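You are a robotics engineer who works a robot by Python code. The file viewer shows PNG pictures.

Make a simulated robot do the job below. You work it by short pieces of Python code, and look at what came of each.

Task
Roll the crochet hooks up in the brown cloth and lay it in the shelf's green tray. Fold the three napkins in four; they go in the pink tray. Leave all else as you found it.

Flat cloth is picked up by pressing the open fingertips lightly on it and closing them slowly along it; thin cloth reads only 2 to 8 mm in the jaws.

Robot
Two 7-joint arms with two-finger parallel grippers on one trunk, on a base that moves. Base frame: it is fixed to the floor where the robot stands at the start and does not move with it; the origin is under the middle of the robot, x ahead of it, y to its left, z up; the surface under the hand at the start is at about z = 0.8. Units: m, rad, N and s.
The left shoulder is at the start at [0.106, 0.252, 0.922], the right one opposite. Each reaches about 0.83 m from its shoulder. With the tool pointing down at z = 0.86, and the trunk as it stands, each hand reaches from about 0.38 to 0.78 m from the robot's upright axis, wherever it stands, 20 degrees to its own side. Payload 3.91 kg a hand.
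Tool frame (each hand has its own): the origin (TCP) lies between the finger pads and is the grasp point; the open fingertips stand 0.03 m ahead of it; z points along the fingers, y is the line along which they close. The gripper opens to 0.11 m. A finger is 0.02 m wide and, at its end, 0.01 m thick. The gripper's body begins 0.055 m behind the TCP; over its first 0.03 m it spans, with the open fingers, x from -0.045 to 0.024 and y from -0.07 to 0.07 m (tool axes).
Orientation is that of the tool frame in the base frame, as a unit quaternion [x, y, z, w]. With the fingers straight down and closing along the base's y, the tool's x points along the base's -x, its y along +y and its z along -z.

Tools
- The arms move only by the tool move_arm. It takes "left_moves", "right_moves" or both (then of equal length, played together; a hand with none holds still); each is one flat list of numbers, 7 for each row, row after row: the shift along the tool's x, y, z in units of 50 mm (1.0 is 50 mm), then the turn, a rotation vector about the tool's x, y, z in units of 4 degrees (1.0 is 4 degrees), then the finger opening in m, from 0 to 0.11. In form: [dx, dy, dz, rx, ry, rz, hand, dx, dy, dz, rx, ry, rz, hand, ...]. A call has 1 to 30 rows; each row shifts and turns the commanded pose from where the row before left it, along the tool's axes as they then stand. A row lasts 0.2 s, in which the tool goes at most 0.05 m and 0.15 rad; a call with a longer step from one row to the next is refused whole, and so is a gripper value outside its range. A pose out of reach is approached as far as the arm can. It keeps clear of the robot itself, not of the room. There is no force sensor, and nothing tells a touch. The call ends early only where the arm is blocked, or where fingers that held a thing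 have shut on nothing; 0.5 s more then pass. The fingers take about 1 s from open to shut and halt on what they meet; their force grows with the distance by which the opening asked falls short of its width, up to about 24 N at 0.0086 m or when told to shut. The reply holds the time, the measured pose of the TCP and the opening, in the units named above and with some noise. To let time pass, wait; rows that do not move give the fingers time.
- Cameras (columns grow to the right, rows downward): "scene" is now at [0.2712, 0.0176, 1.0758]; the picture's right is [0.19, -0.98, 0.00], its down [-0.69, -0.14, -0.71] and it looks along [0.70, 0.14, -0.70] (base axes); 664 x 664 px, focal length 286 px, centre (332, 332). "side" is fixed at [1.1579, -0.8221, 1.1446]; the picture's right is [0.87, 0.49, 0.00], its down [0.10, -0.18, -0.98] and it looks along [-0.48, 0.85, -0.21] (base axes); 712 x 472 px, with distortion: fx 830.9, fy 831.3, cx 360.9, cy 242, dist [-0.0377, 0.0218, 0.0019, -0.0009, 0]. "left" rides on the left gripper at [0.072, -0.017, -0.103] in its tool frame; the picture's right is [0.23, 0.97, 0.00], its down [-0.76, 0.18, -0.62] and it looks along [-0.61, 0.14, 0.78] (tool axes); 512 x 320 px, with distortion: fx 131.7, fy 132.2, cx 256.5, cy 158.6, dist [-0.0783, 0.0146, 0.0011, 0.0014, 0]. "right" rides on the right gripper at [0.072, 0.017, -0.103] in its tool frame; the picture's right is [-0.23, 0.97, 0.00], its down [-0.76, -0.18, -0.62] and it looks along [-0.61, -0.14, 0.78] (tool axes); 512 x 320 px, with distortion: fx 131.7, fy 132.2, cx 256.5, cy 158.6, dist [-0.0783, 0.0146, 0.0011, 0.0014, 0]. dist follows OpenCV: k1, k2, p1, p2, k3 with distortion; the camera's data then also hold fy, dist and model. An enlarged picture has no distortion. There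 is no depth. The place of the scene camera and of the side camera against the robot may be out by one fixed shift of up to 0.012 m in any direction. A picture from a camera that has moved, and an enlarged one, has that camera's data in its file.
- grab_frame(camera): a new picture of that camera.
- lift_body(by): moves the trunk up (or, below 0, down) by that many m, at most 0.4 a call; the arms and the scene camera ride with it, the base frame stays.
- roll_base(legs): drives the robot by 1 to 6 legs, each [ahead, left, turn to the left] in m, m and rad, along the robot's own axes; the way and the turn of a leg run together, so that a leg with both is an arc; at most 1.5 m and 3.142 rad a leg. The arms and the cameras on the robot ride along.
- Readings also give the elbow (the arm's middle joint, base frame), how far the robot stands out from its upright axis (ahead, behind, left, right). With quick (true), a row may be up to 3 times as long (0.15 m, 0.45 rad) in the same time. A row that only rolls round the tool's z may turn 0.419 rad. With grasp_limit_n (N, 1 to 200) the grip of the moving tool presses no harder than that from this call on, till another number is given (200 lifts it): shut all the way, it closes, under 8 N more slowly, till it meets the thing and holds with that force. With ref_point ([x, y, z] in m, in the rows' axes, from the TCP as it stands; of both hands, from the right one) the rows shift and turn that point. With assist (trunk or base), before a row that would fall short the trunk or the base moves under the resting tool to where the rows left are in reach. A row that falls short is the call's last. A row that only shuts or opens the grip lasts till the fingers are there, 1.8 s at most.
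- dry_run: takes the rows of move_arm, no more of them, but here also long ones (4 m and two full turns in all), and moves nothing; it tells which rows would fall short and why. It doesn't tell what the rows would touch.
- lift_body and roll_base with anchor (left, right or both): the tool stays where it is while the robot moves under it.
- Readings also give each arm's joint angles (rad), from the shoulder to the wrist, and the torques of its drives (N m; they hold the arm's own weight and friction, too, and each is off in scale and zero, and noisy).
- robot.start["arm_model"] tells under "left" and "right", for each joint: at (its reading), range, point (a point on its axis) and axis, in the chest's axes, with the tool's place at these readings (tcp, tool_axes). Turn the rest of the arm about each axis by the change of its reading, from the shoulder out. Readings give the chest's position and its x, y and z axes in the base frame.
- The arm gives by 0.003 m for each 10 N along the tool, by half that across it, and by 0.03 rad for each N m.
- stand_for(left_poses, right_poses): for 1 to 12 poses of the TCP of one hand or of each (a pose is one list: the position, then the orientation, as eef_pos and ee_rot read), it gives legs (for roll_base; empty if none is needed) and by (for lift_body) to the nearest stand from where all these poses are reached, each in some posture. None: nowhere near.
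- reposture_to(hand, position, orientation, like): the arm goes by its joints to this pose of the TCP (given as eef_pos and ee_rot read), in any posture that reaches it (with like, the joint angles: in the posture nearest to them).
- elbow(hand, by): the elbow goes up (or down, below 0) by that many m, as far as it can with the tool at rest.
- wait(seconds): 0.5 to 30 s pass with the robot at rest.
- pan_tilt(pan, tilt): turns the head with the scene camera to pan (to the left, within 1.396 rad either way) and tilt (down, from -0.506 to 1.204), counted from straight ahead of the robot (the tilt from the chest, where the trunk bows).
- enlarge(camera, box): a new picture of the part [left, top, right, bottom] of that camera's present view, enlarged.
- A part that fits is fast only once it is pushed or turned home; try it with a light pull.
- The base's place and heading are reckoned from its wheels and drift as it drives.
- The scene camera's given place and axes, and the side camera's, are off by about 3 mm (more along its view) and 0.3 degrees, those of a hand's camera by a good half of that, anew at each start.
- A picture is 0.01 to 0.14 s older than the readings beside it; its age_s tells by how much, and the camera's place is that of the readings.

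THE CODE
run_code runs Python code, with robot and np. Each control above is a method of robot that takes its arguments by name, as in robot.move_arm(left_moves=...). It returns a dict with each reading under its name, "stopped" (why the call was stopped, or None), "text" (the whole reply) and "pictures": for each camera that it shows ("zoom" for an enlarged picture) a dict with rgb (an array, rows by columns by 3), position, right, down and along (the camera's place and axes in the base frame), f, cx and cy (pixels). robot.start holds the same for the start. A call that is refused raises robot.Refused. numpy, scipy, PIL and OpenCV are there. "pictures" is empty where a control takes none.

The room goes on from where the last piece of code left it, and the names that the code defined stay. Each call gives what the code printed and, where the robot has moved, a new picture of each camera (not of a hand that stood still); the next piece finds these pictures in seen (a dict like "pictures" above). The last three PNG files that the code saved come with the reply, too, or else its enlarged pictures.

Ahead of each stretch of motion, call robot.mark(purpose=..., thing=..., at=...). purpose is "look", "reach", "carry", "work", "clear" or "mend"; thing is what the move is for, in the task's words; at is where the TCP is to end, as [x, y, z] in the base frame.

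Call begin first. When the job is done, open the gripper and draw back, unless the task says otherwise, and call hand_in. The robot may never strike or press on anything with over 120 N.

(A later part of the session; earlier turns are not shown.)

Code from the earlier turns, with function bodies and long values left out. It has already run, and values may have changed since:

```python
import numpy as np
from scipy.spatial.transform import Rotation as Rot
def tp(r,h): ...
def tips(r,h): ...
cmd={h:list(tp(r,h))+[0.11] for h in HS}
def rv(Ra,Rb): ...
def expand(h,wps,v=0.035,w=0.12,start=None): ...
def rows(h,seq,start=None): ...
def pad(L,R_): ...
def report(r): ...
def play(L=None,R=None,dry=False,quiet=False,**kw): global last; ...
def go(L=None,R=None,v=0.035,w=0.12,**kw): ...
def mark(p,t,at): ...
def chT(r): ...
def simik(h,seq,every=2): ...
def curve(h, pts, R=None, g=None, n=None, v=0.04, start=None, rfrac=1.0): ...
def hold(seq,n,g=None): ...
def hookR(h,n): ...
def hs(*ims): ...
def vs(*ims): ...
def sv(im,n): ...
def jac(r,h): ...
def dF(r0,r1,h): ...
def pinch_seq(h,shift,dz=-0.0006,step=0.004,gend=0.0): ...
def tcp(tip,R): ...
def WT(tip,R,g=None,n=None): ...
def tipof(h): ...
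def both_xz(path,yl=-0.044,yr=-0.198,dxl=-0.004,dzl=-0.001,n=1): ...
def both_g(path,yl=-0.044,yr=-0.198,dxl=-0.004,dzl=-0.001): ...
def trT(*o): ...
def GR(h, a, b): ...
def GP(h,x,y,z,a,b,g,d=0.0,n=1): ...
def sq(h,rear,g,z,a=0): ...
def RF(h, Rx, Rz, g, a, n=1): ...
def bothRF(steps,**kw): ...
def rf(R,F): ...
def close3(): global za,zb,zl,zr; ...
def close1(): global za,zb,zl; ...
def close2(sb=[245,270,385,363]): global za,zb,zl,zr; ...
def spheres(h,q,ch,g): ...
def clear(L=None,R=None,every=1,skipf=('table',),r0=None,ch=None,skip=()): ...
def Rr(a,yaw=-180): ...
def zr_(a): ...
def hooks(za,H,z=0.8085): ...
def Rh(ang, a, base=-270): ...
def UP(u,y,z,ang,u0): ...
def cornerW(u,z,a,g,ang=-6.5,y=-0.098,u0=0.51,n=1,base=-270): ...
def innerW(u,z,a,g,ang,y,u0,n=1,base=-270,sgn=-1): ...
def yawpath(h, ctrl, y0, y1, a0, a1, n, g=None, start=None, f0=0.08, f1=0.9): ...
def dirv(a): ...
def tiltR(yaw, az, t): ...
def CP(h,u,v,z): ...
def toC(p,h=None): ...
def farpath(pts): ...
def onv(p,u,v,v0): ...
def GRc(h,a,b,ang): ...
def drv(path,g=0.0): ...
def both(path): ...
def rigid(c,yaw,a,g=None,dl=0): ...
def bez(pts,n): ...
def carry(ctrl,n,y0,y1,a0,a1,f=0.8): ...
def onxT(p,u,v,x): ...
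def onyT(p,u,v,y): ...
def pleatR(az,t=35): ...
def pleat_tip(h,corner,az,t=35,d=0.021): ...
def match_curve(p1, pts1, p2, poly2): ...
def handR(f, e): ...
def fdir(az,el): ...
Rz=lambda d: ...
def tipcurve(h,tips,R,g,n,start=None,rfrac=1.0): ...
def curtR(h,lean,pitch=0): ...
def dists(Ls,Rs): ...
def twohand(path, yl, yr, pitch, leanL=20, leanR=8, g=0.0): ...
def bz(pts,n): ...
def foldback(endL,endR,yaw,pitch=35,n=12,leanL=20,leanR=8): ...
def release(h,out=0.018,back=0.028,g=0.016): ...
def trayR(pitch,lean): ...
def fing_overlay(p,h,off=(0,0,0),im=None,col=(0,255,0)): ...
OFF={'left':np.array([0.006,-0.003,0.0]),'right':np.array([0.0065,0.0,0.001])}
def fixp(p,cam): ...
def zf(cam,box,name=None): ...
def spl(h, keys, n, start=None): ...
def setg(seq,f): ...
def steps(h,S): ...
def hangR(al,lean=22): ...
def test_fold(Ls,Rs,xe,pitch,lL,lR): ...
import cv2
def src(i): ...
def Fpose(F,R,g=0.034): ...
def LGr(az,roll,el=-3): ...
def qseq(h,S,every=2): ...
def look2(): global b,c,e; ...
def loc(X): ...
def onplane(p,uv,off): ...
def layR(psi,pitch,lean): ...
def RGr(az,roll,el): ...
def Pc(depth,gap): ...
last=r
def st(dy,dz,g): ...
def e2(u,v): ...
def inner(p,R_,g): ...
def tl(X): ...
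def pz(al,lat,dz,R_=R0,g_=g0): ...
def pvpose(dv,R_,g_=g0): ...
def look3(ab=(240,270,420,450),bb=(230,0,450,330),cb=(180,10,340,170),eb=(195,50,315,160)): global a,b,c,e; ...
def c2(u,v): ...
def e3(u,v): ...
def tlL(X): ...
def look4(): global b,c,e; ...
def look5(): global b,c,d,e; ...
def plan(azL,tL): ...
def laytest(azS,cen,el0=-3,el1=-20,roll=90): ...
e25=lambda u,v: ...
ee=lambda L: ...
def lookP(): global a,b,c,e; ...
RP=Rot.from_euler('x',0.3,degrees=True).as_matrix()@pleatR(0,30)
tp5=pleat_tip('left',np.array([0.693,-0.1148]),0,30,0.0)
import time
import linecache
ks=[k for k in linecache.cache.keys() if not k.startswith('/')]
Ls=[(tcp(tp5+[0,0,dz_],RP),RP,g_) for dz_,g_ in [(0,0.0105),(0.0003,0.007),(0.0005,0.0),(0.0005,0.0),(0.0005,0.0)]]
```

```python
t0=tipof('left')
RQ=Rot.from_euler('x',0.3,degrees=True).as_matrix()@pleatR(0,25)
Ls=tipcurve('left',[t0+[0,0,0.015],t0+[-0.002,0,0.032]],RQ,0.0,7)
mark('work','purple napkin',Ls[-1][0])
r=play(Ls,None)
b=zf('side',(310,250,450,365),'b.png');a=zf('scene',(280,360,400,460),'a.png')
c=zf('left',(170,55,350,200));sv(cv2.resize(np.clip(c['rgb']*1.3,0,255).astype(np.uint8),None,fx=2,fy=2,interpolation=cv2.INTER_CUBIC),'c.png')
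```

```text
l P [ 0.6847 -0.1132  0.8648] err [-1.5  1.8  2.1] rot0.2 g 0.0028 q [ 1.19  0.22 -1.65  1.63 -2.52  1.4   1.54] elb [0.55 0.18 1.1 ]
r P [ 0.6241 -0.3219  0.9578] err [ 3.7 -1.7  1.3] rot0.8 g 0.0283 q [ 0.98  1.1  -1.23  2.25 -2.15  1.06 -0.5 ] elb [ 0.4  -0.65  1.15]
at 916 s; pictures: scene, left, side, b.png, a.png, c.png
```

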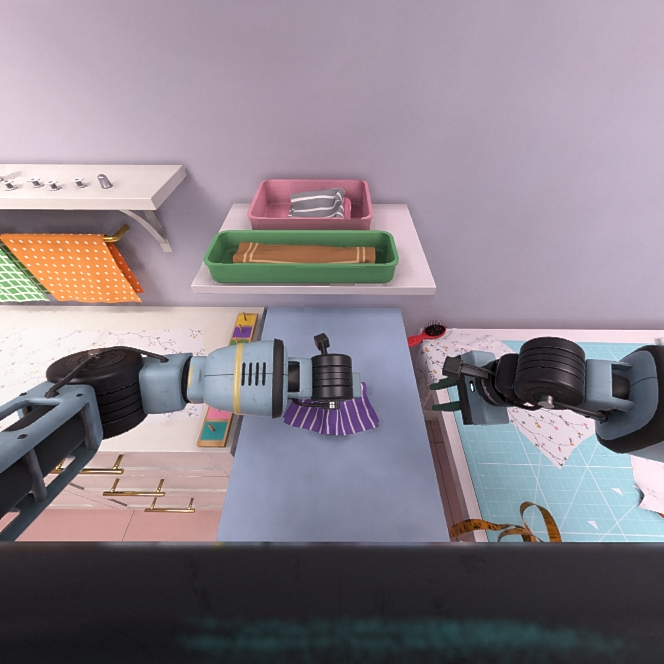

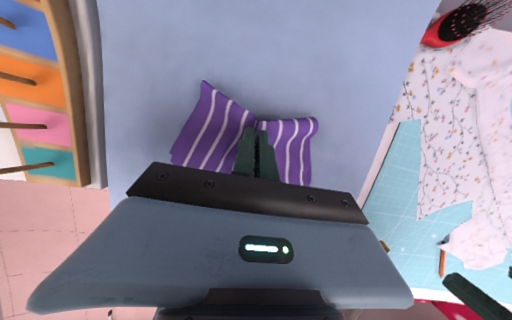

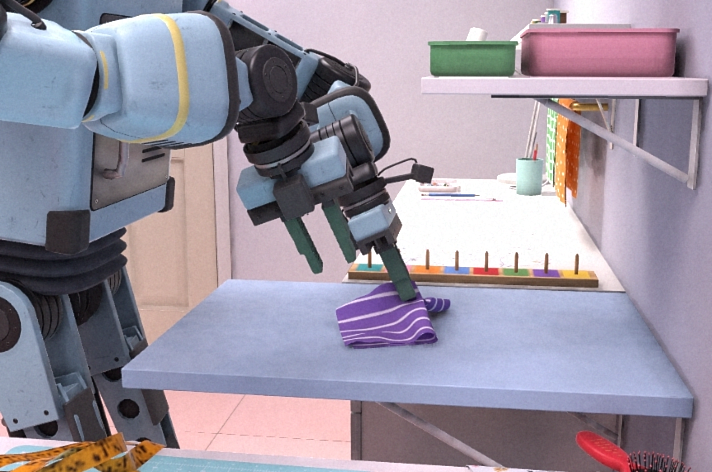

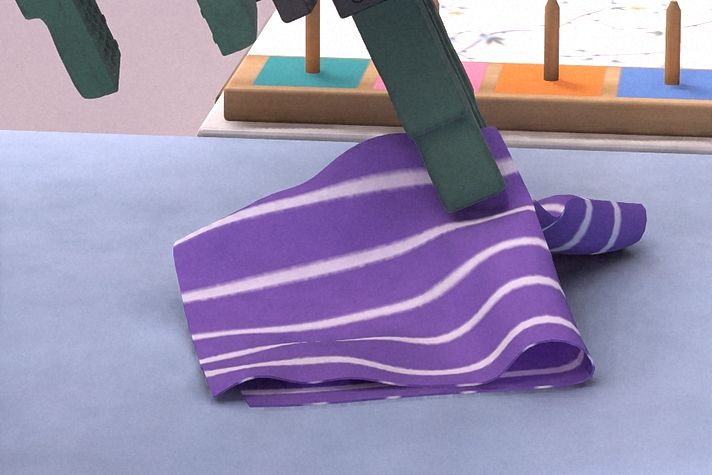

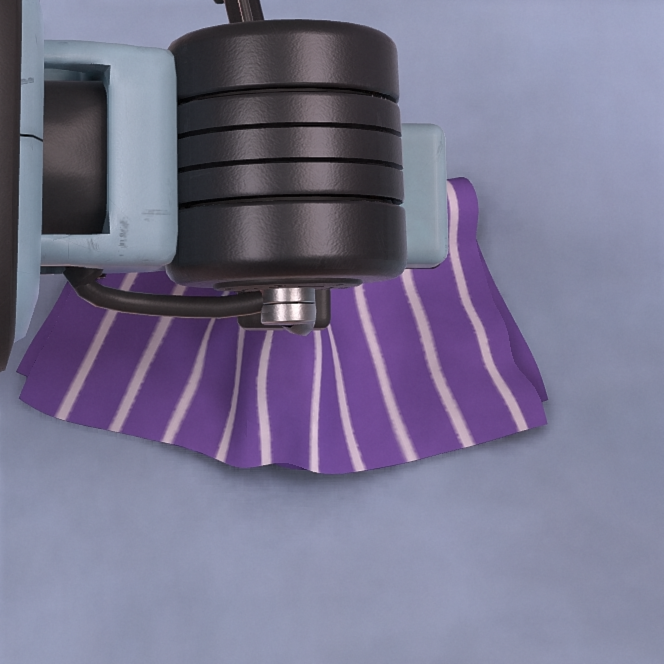

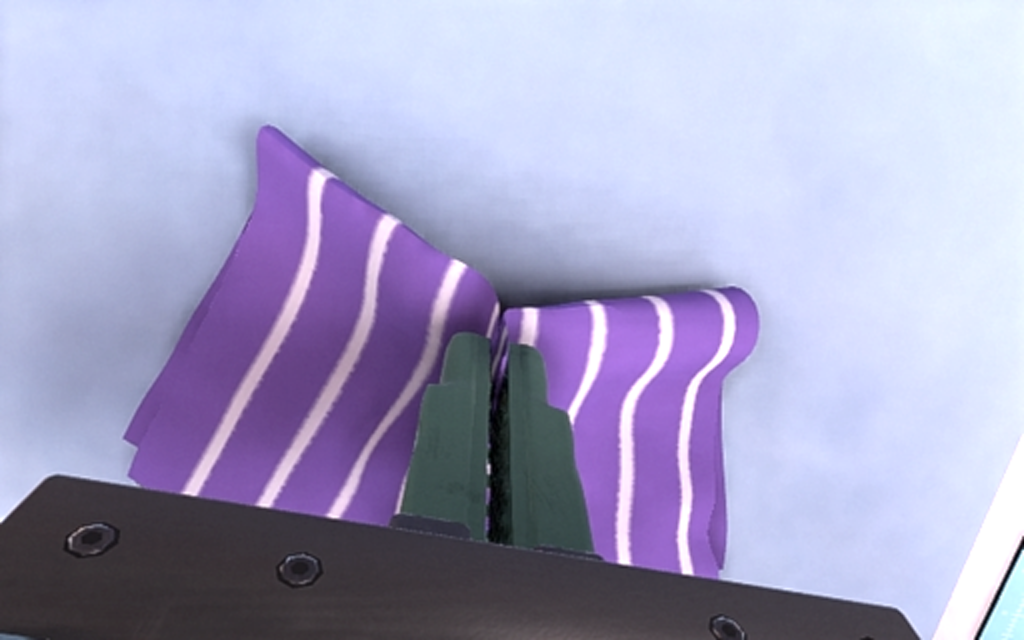

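```python
t1=tipof('left')
RQ2=Rot.from_euler('x',0.3,degrees=True).as_matrix()@pleatR(0,12)
Ls=tipcurve('left',[t1+[-0.003,0,0.016]],RQ2,0.0,6)
clear(Ls,None)
mark('work','purple napkin',Ls[-1][0])
r=play(Ls,None)
b=zf('side',(310,245,455,365),'b.png');a=zf('scene',(280,360,400,460),'a.png')
c=zf('left',(170,55,350,200));sv(cv2.resize(np.clip(c['rgb']*1.3,0,255).astype(np.uint8),None,fx=2,fy=2,interpolation=cv2.INTER_CUBIC),'c.png')
```

```text
{('left', 'shelf'): (np.float64(0.02), 5, 'fore'), ('left', 'green'): (np.float64(0.034), 5, 'fore')} jointmargin {'left': np.float64(0.45)}
l P [ 0.6884 -0.1139  0.8829] err [-1.3  1.1  2. ] rot0.2 g 0.0028 q [ 1.22  0.2  -1.55  1.53 -2.23  1.44  1.37] elb [0.56 0.18 1.11]
r P [ 0.6241 -0.3219  0.9577] err [ 3.7 -1.6  1.2] rot0.8 g 0.0283 q [ 0.98  1.1  -1.23  2.25 -2.15  1.06 -0.5 ] elb [ 0.4  -0.65  1.15]
at 918 s; pictures: scene, left, side, b.png, a.png, c.png
```

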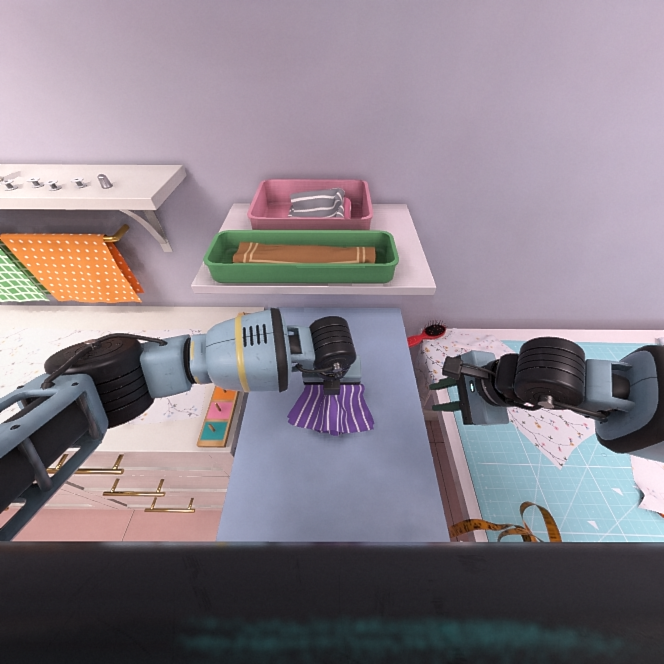

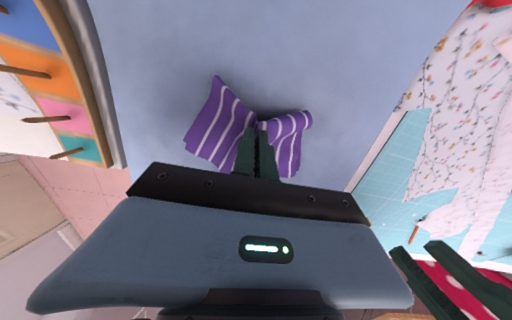

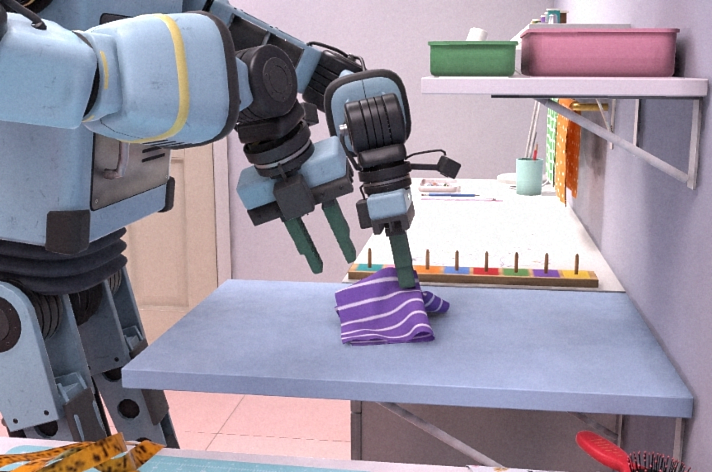

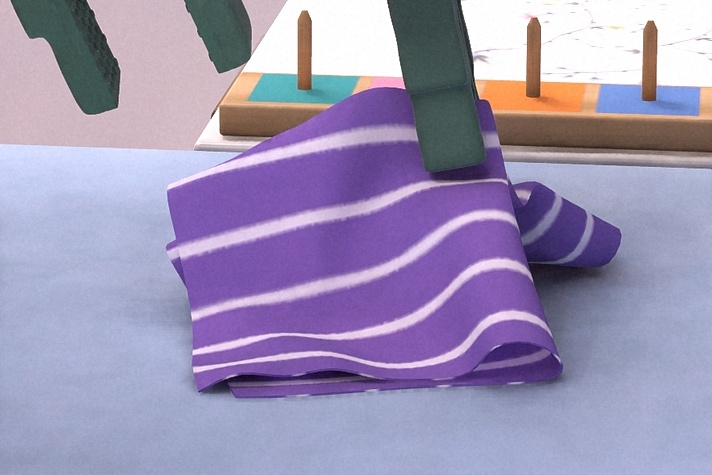

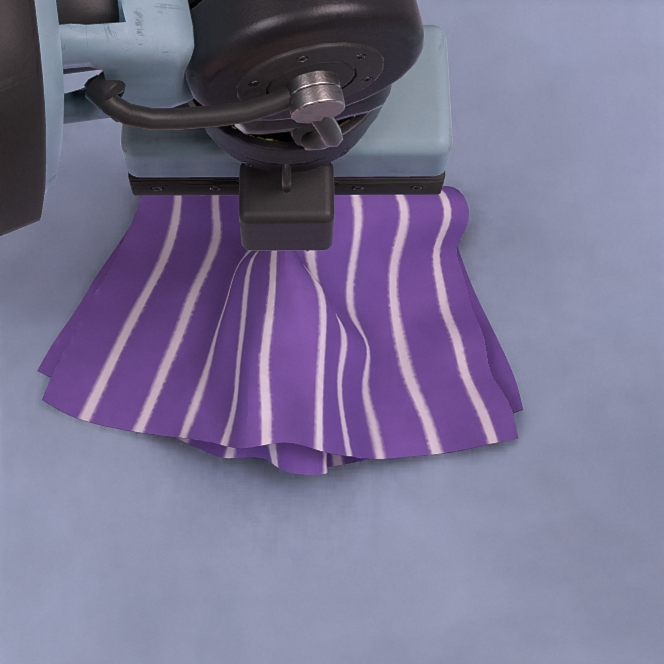

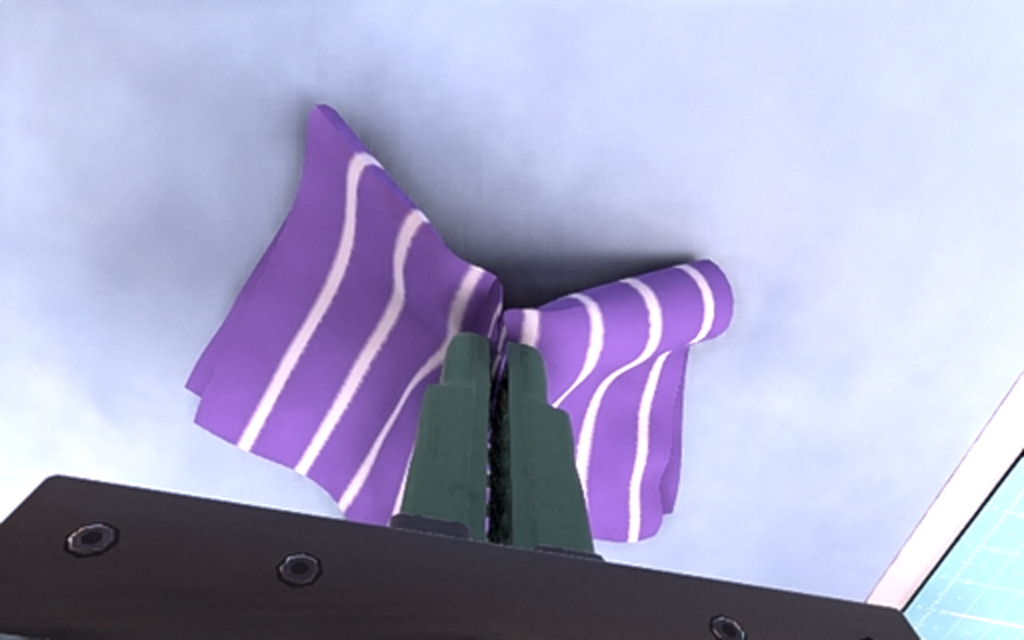

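```python
t2=tipof('left');print(t2)
RQ3=Rot.from_euler('x',0.3,degrees=True).as_matrix()@pleatR(0,15)
Ls=tipcurve('left',[np.array([t2[0],t2[1],0.820])],RQ3,0.0,7)
clear(Ls,None)
mark('mend','purple napkin',Ls[-1][0])
r=play(Ls,None)
def lookQ():
    global a,b,c
    b=zf('side',(310,255,455,370),'b.png');a=zf('scene',(280,360,400,460),'a.png')
    c=zf('left',(170,55,350,200));sv(cv2.resize(np.clip(c['rgb']*1.3,0,255).astype(np.uint8),None,fx=2,fy=2,interpolation=cv2.INTER_CUBIC),'c.png')
lookQ()
```

```text
[ 0.6959 -0.1148  0.8515]
{('left', 'shelf'): (np.float64(0.025), 0, 'wrist')} jointmargin {'left': np.float64(0.56)}
l P [ 0.6866 -0.1131  0.8511] err [-1.6  1.9  2.1] rot0.5 g 0.0028 q [ 1.18  0.19 -1.6   1.51 -2.33  1.38  1.4 ] elb [0.55 0.17 1.09]
r P [ 0.6241 -0.3219  0.9577] err [ 3.7 -1.6  1.2] rot0.8 g 0.0283 q [ 0.98  1.1  -1.23  2.25 -2.15  1.06 -0.5 ] elb [ 0.4  -0.65  1.15]
at 919 s; pictures: scene, left, side, b.png, a.png, c.png
```

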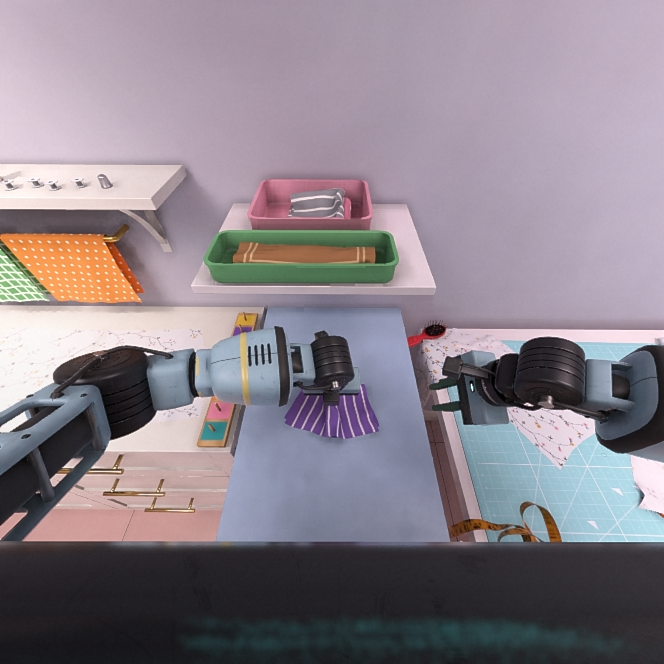

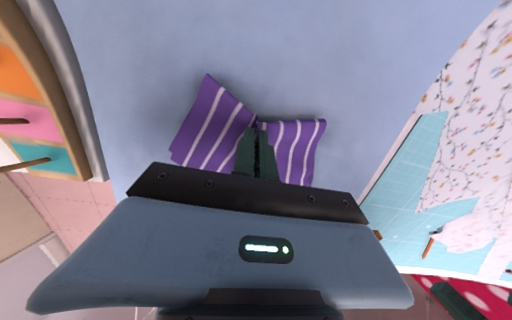

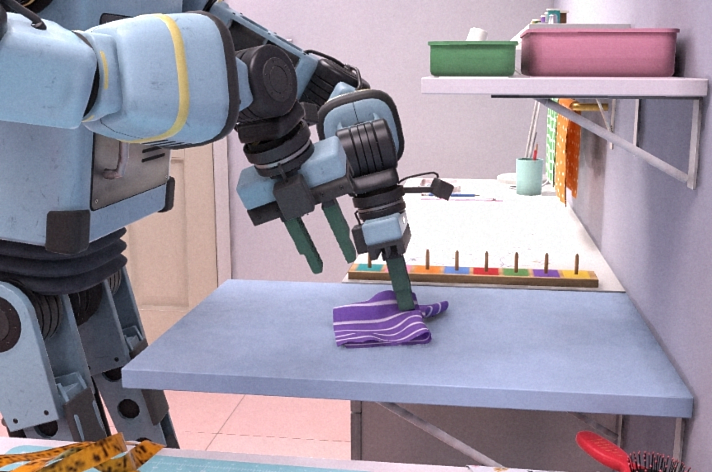

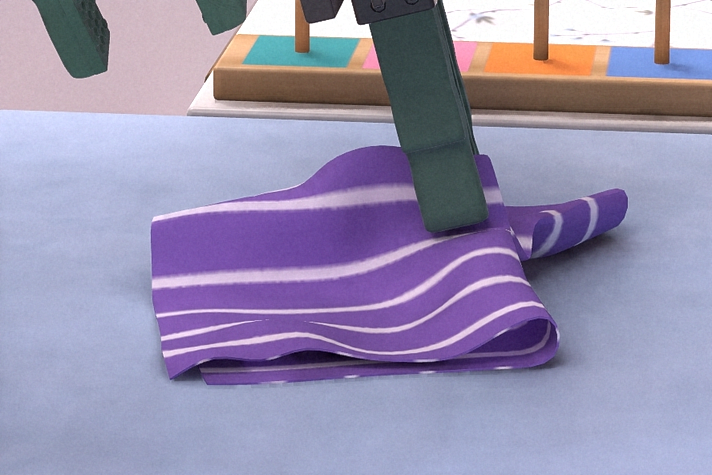

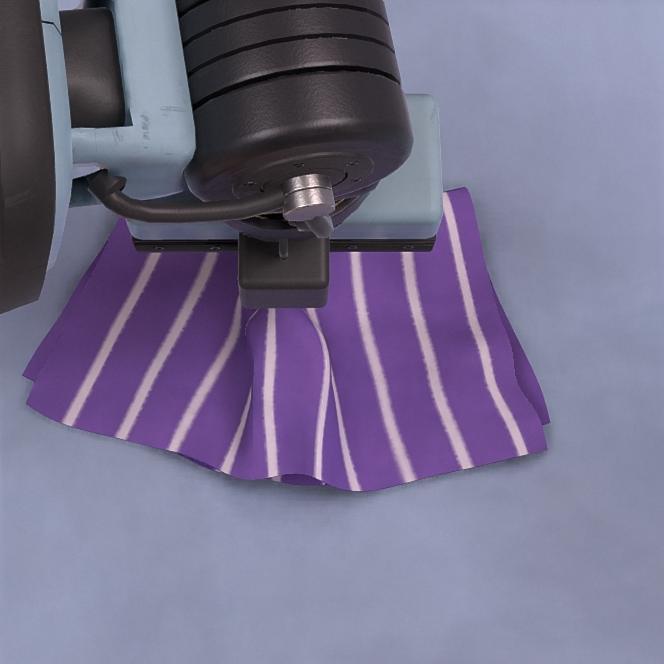

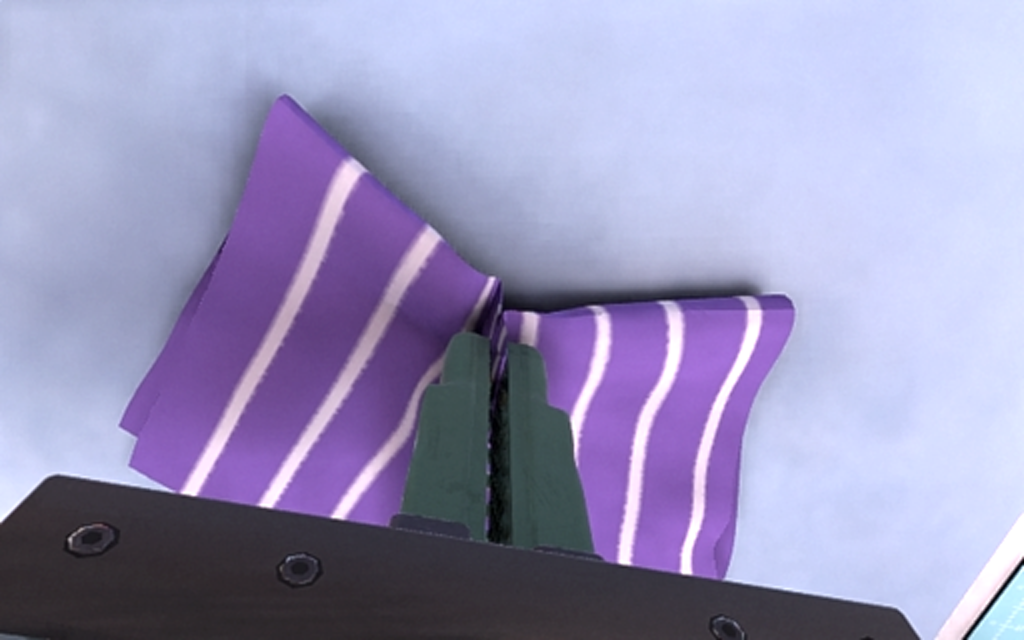

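```python
t3=tipof('left')
RQ4=Rot.from_euler('x',0.3,degrees=True).as_matrix()@pleatR(0,20)
def mixR(A,Bm,s): return A@Rot.from_rotvec(rv(A,Bm)*s).as_matrix()
Ls=[]
for s_,d_,g_ in [(0,[0,0,-0.002],0.008),(0,[0,0,-0.003],0.016),(0.1,[-0.002,0,-0.003],0.024),(0.35,[-0.009,0.0003,-0.002],0.030),(0.65,[-0.017,0.0007,-0.002],0.034),(0.9,[-0.024,0.001,-0.002],0.036),(1,[-0.027,0.001,-0.003],0.036)]:
    R_=mixR(RQ3,RQ4,s_);Ls.append((tcp(t3+d_,R_),R_,g_))
mark('mend','purple napkin',Ls[-1][0])
r=play(Ls,None);lookQ()
```

```text
l P [ 0.6569 -0.1123  0.8473] err [-1.8  1.6  2.1] rot0.5 g 0.037 q [ 1.15  0.22 -1.66  1.65 -2.46  1.4   1.54] elb [0.54 0.19 1.09]
r P [ 0.6241 -0.3219  0.9577] err [ 3.7 -1.6  1.2] rot0.8 g 0.0283 q [ 0.98  1.1  -1.23  2.25 -2.15  1.06 -0.5 ] elb [ 0.4  -0.65  1.15]
at 921 s; pictures: scene, left, side, b.png, a.png, c.png
```

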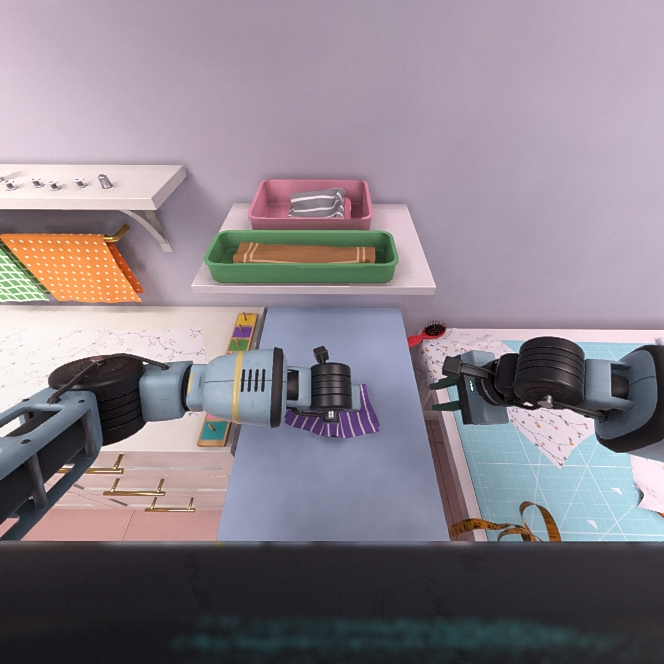

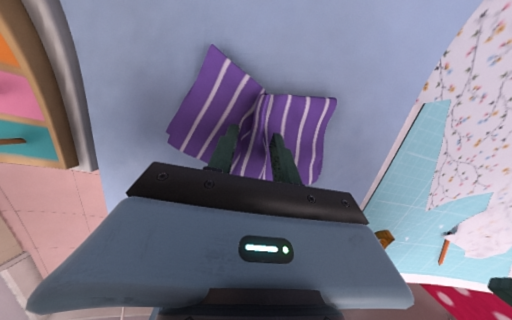

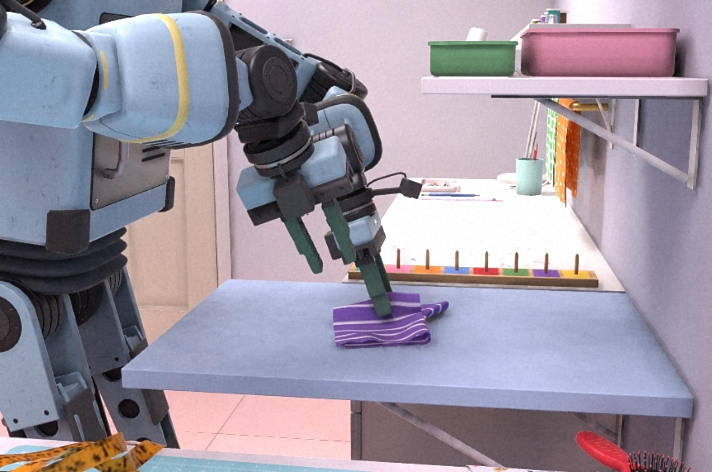

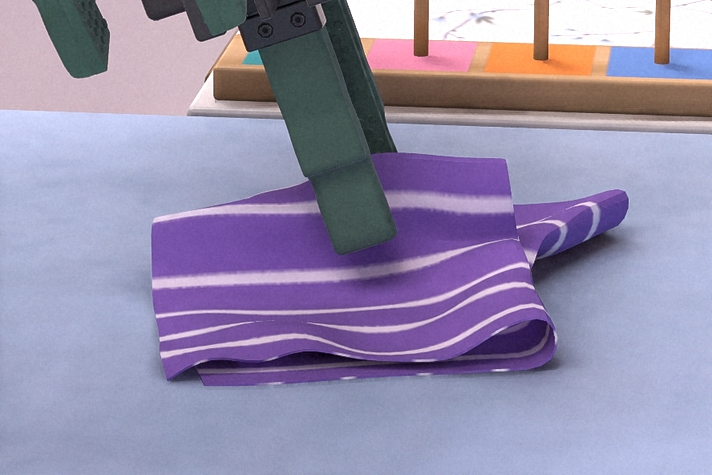

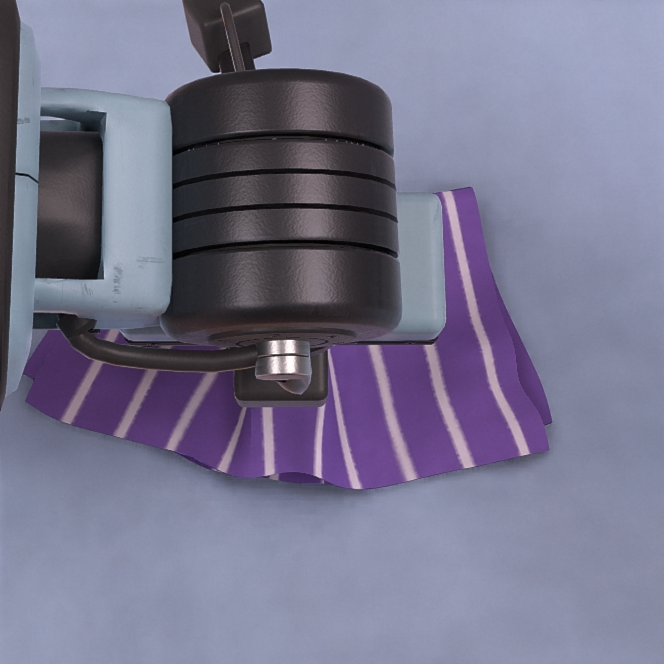

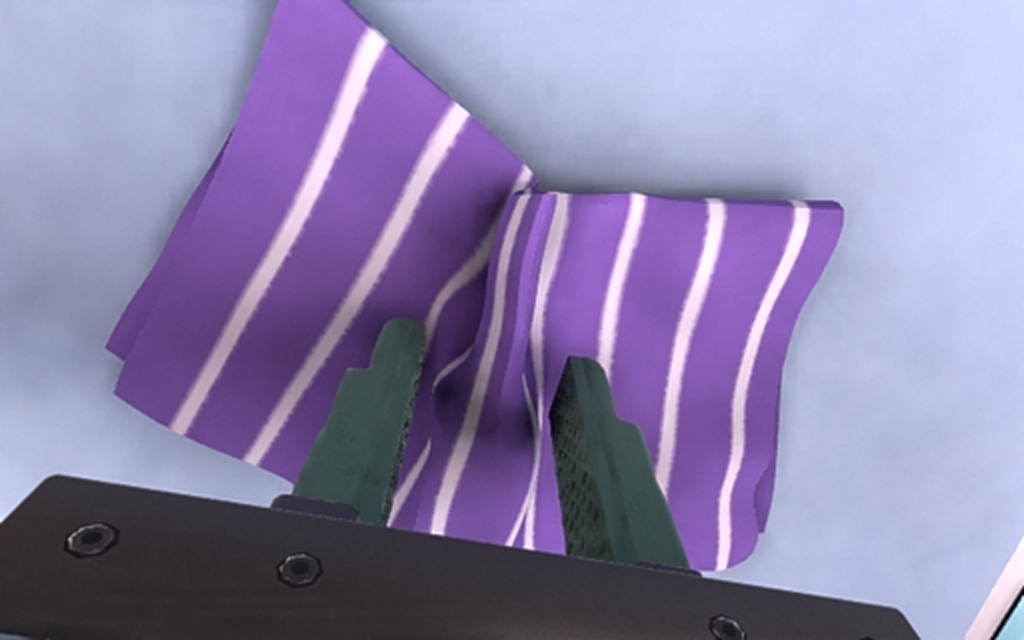

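```python
for nm,(u,v),y in [('hem top',(153,218),-0.125),('spine top',(506,158),-0.112),('kink',(310,180),-0.115),('peak',(380,153),-0.112),('near tip a',(335,253),-0.134),('near tip b',(398,240),-0.134)]:
    print(nm,onyT(b,u,v,y))
print(tp(last,'left')[0]+0.03*tp(last,'left')[1][:,2],OFF)
c=zf('left',(225,95,290,170));sv(cv2.resize(np.clip(255*(c['rgb']/255.)**0.6,0,255).astype(np.uint8),None,fx=2,fy=2,interpolation=cv2.INTER_CUBIC),'c.png')
e=zf('right',(200,0,290,60));sv(cv2.resize(np.clip(255*(e['rgb']/255.)**0.7,0,255).astype(np.uint8),None,fx=2,fy=2,interpolation=cv2.INTER_CUBIC),'a.png')
```

```text
hem top [ 0.5923 -0.125   0.8242]
spine top [ 0.7069 -0.112   0.8453]
kink [ 0.6429 -0.115   0.8363]
peak [ 0.6657 -0.112   0.8455]
near tip a [ 0.6535 -0.134   0.8175]
near tip b [ 0.6739 -0.134   0.8227]
[ 0.6669 -0.1122  0.819 ] {'left': array([ 0.006, -0.003,  0.   ]), 'right': array([0.0065, 0.    , 0.001 ])}
at 921 s; pictures: c.png, a.png
```

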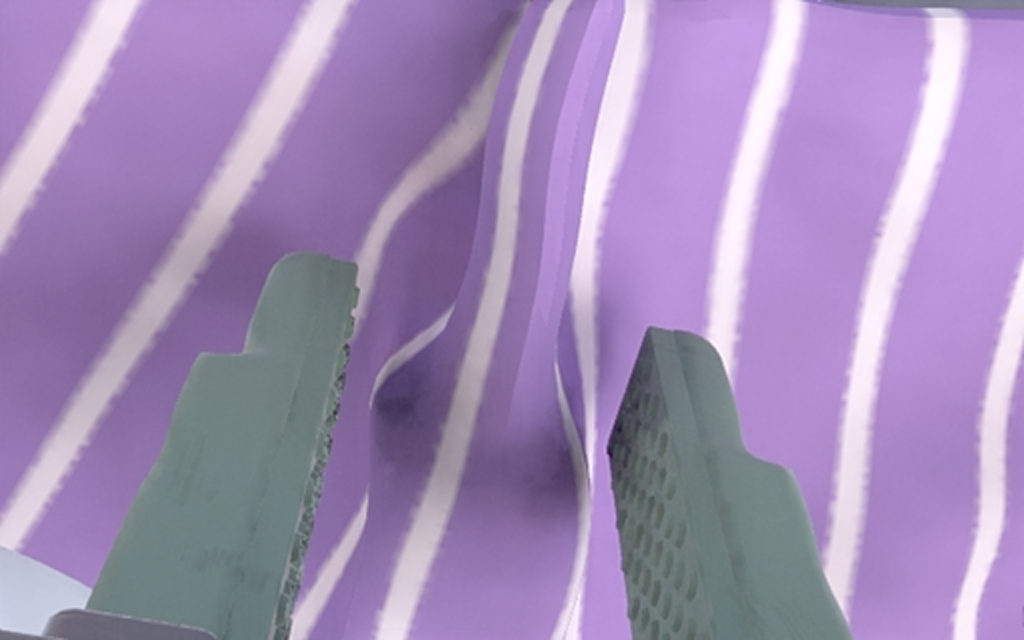

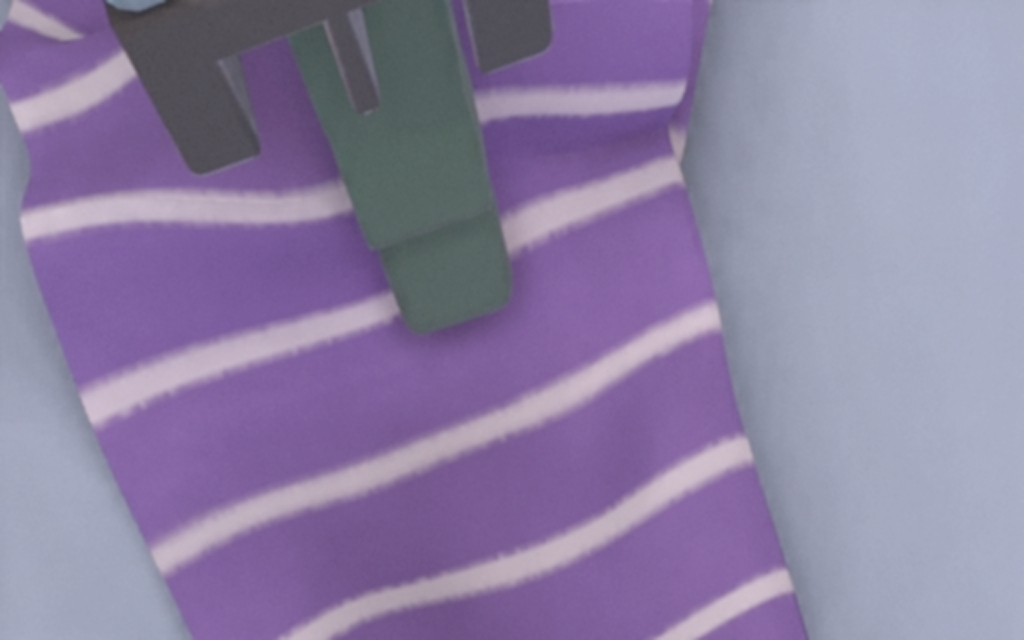

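```python
t4=tipof('left')
RP=Rot.from_euler('x',0.3,degrees=True).as_matrix()@pleatR(0,30)
tp6=np.array([0.673,-0.1135,0.8060])
Ls=tipcurve('left',[tp6+[0,0,0.008],tp6],RP,0.038,5)
Ls+=[(tcp(tp6,RP),RP,g_) for g_ in np.linspace(0.034,0.014,6)]+[(tcp(tp6,RP),RP,0.014)]
mark('work','purple napkin',Ls[-1][0])
r=play(Ls,None);lookQ()
```

```text
l P [ 0.6561 -0.1126  0.8343] err [-1.9  1.   2.3] rot0.4 g 0.0134 q [ 1.12  0.22 -1.73  1.68 -2.7   1.4   1.66] elb [0.53 0.18 1.08]
r P [ 0.6241 -0.3219  0.9577] err [ 3.7 -1.6  1.2] rot0.8 g 0.0283 q [ 0.98  1.1  -1.23  2.25 -2.15  1.06 -0.5 ] elb [ 0.4  -0.65  1.15]
at 930 s; pictures: scene, left, side, b.png, a.png, c.png
```

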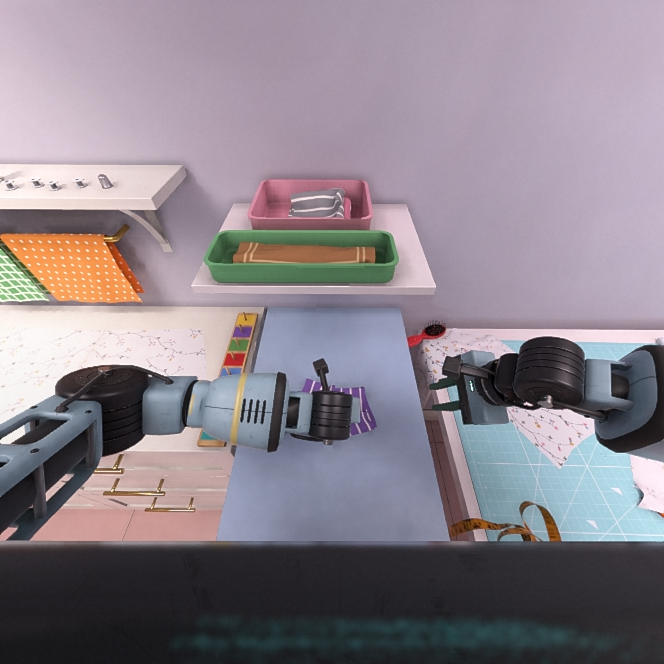

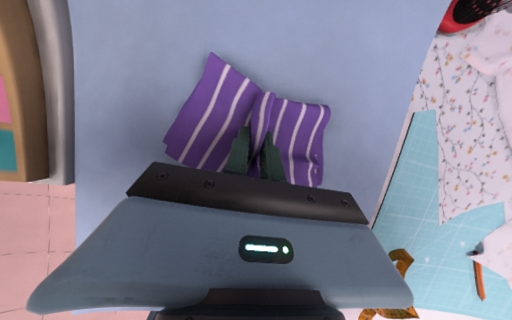

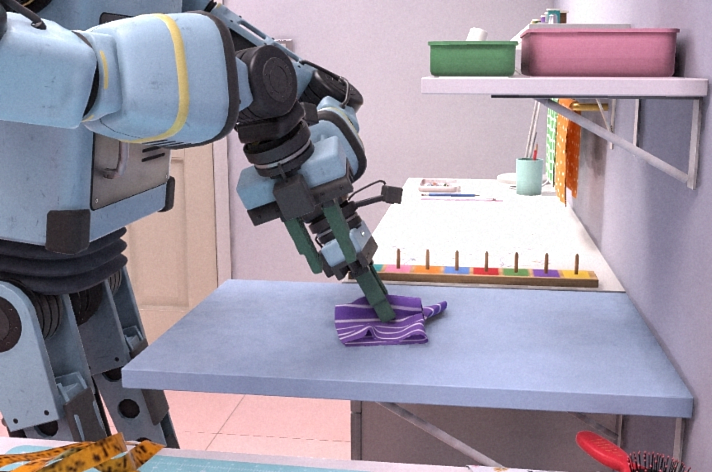

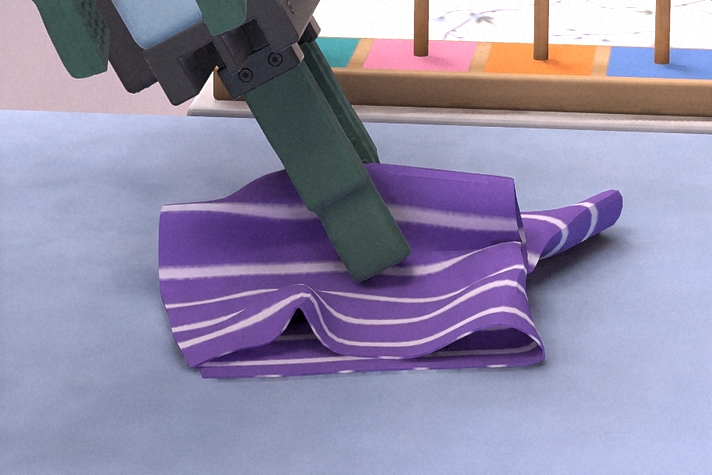

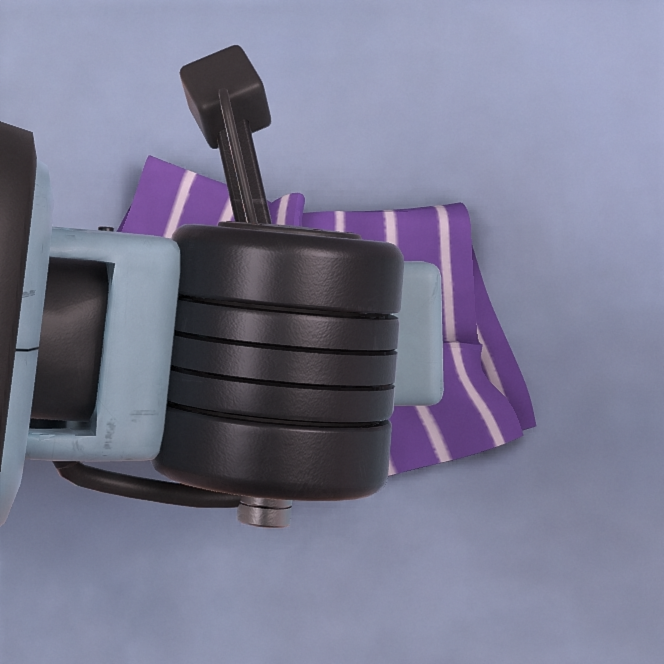

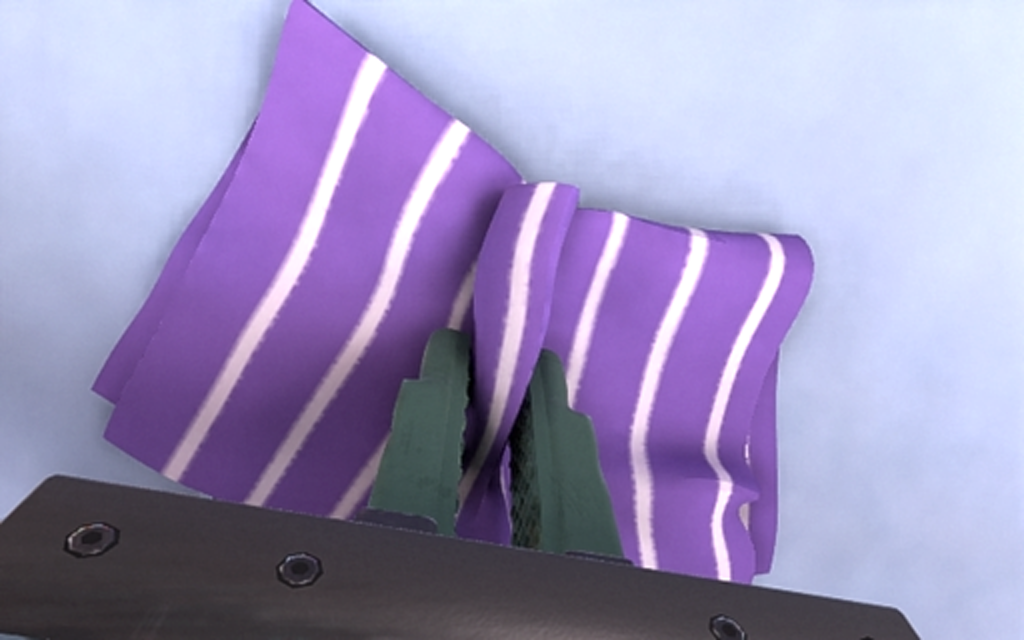

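```python
Ls=[(tcp(tp6+[0,0,dz_],RP),RP,g_) for dz_,g_ in [(-0.001,0.0105),(-0.0015,0.007),(-0.0015,0.0),(-0.0015,0.0),(-0.0015,0.0)]]
Ls+=tipcurve('left',[tp6+[0,0,0.02],tp6+[-0.002,0,0.04]],RP,0.0,7,start=Ls[-1])
mark('work','purple napkin',Ls[-1][0])
r=play(Ls,None);lookQ()
```

```text
l P [ 0.6547 -0.1126  0.8741] err [-1.3  1.   2.1] rot0.4 g 0.0028 q [ 1.16  0.24 -1.69  1.78 -2.65  1.48  1.65] elb [0.54 0.19 1.09]
r P [ 0.6241 -0.3219  0.9577] err [ 3.7 -1.7  1.2] rot0.8 g 0.0283 q [ 0.98  1.1  -1.23  2.25 -2.15  1.06 -0.5 ] elb [ 0.4  -0.65  1.15]
at 933 s; pictures: scene, left, side, b.png, a.png, c.png
```

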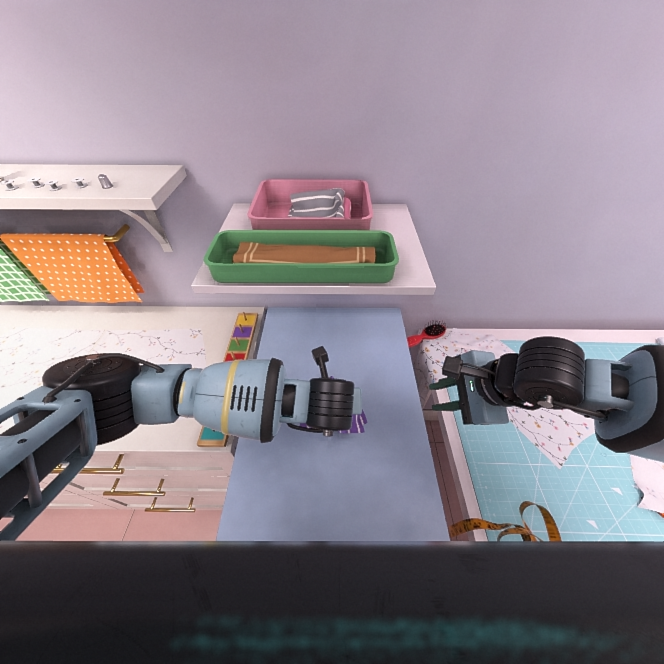

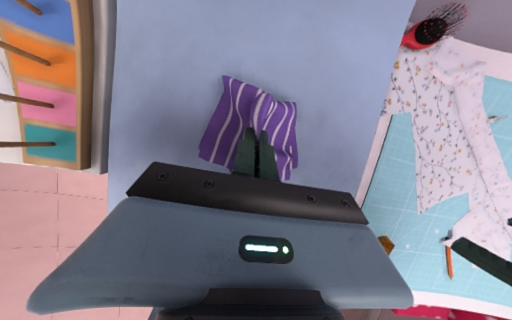

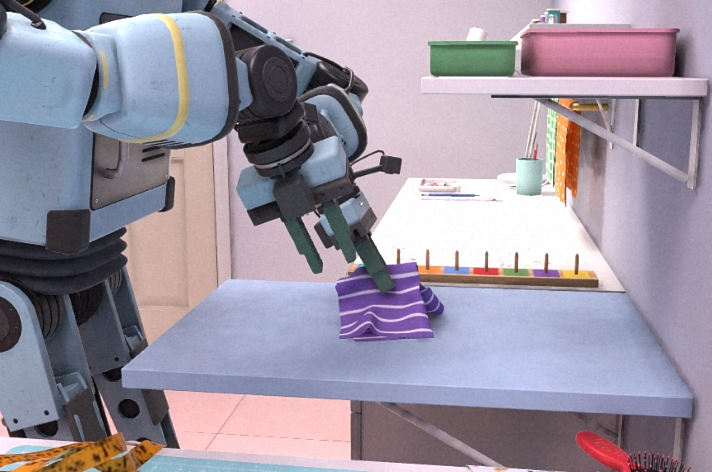

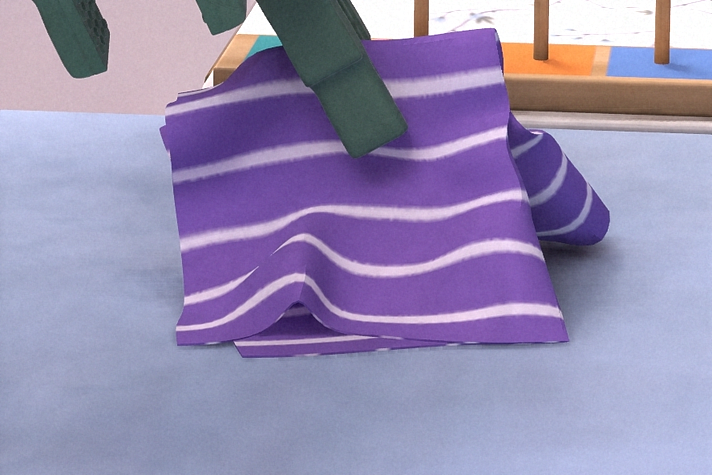

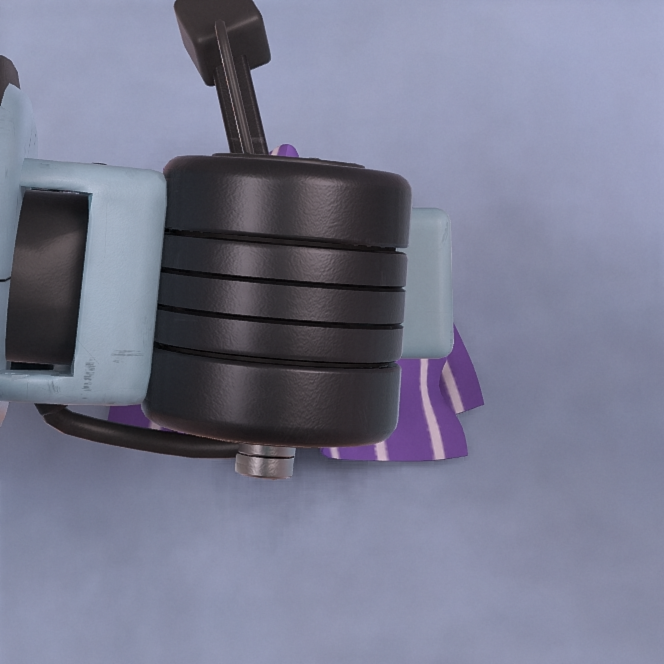

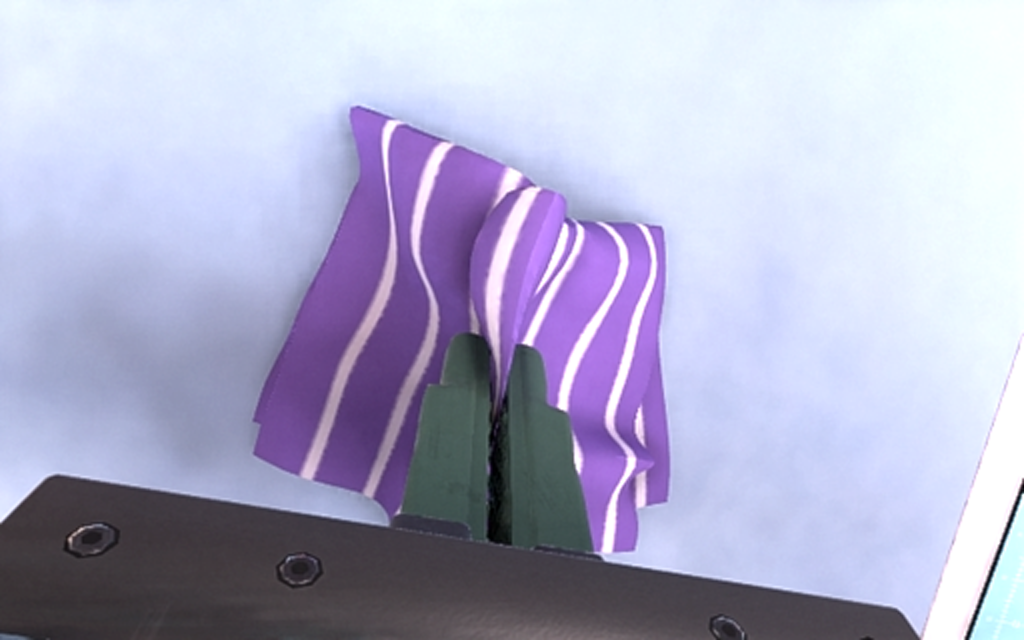

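```python
t0=tipof('left')
Ls=tipcurve('left',[t0+[-0.002,0,0.06],(0.63,-0.11,1.0),(0.61,-0.10,1.10),(0.61,-0.09,1.19)],trayR(34,0),0.0,18)
clear(Ls,None);steps('left',Ls)
mark('carry','purple napkin',Ls[-1][0])
r=play(Ls,None);time.sleep(1.0)
b=zf('side',(270,0,470,150),'b.png');a=zf('scene',(230,170,430,370),'a.png')
c=zf('left',(170,55,350,200));sv(cv2.resize(np.clip(c['rgb']*1.3,0,255).astype(np.uint8),None,fx=2,fy=2,interpolation=cv2.INTER_CUBIC),'c.png')
```

```text
{} jointmargin {'left': np.float64(0.28)}
left max step 0.023 rot 0.005
l P [ 0.5929 -0.0873  1.2171] err [-0.4  2.7  2.2] rot0.1 g 0.0028 q [ 2.05  0.3  -1.48  2.21 -1.74  1.72  1.88] elb [0.56 0.21 1.38]
r P [ 0.6241 -0.3218  0.9576] err [ 3.8 -1.5  1.1] rot0.7 g 0.0283 q [ 0.98  1.1  -1.23  2.25 -2.15  1.06 -0.5 ] elb [ 0.4  -0.65  1.15]
at 937 s; pictures: scene, left, side, b.png, a.png, c.png
```

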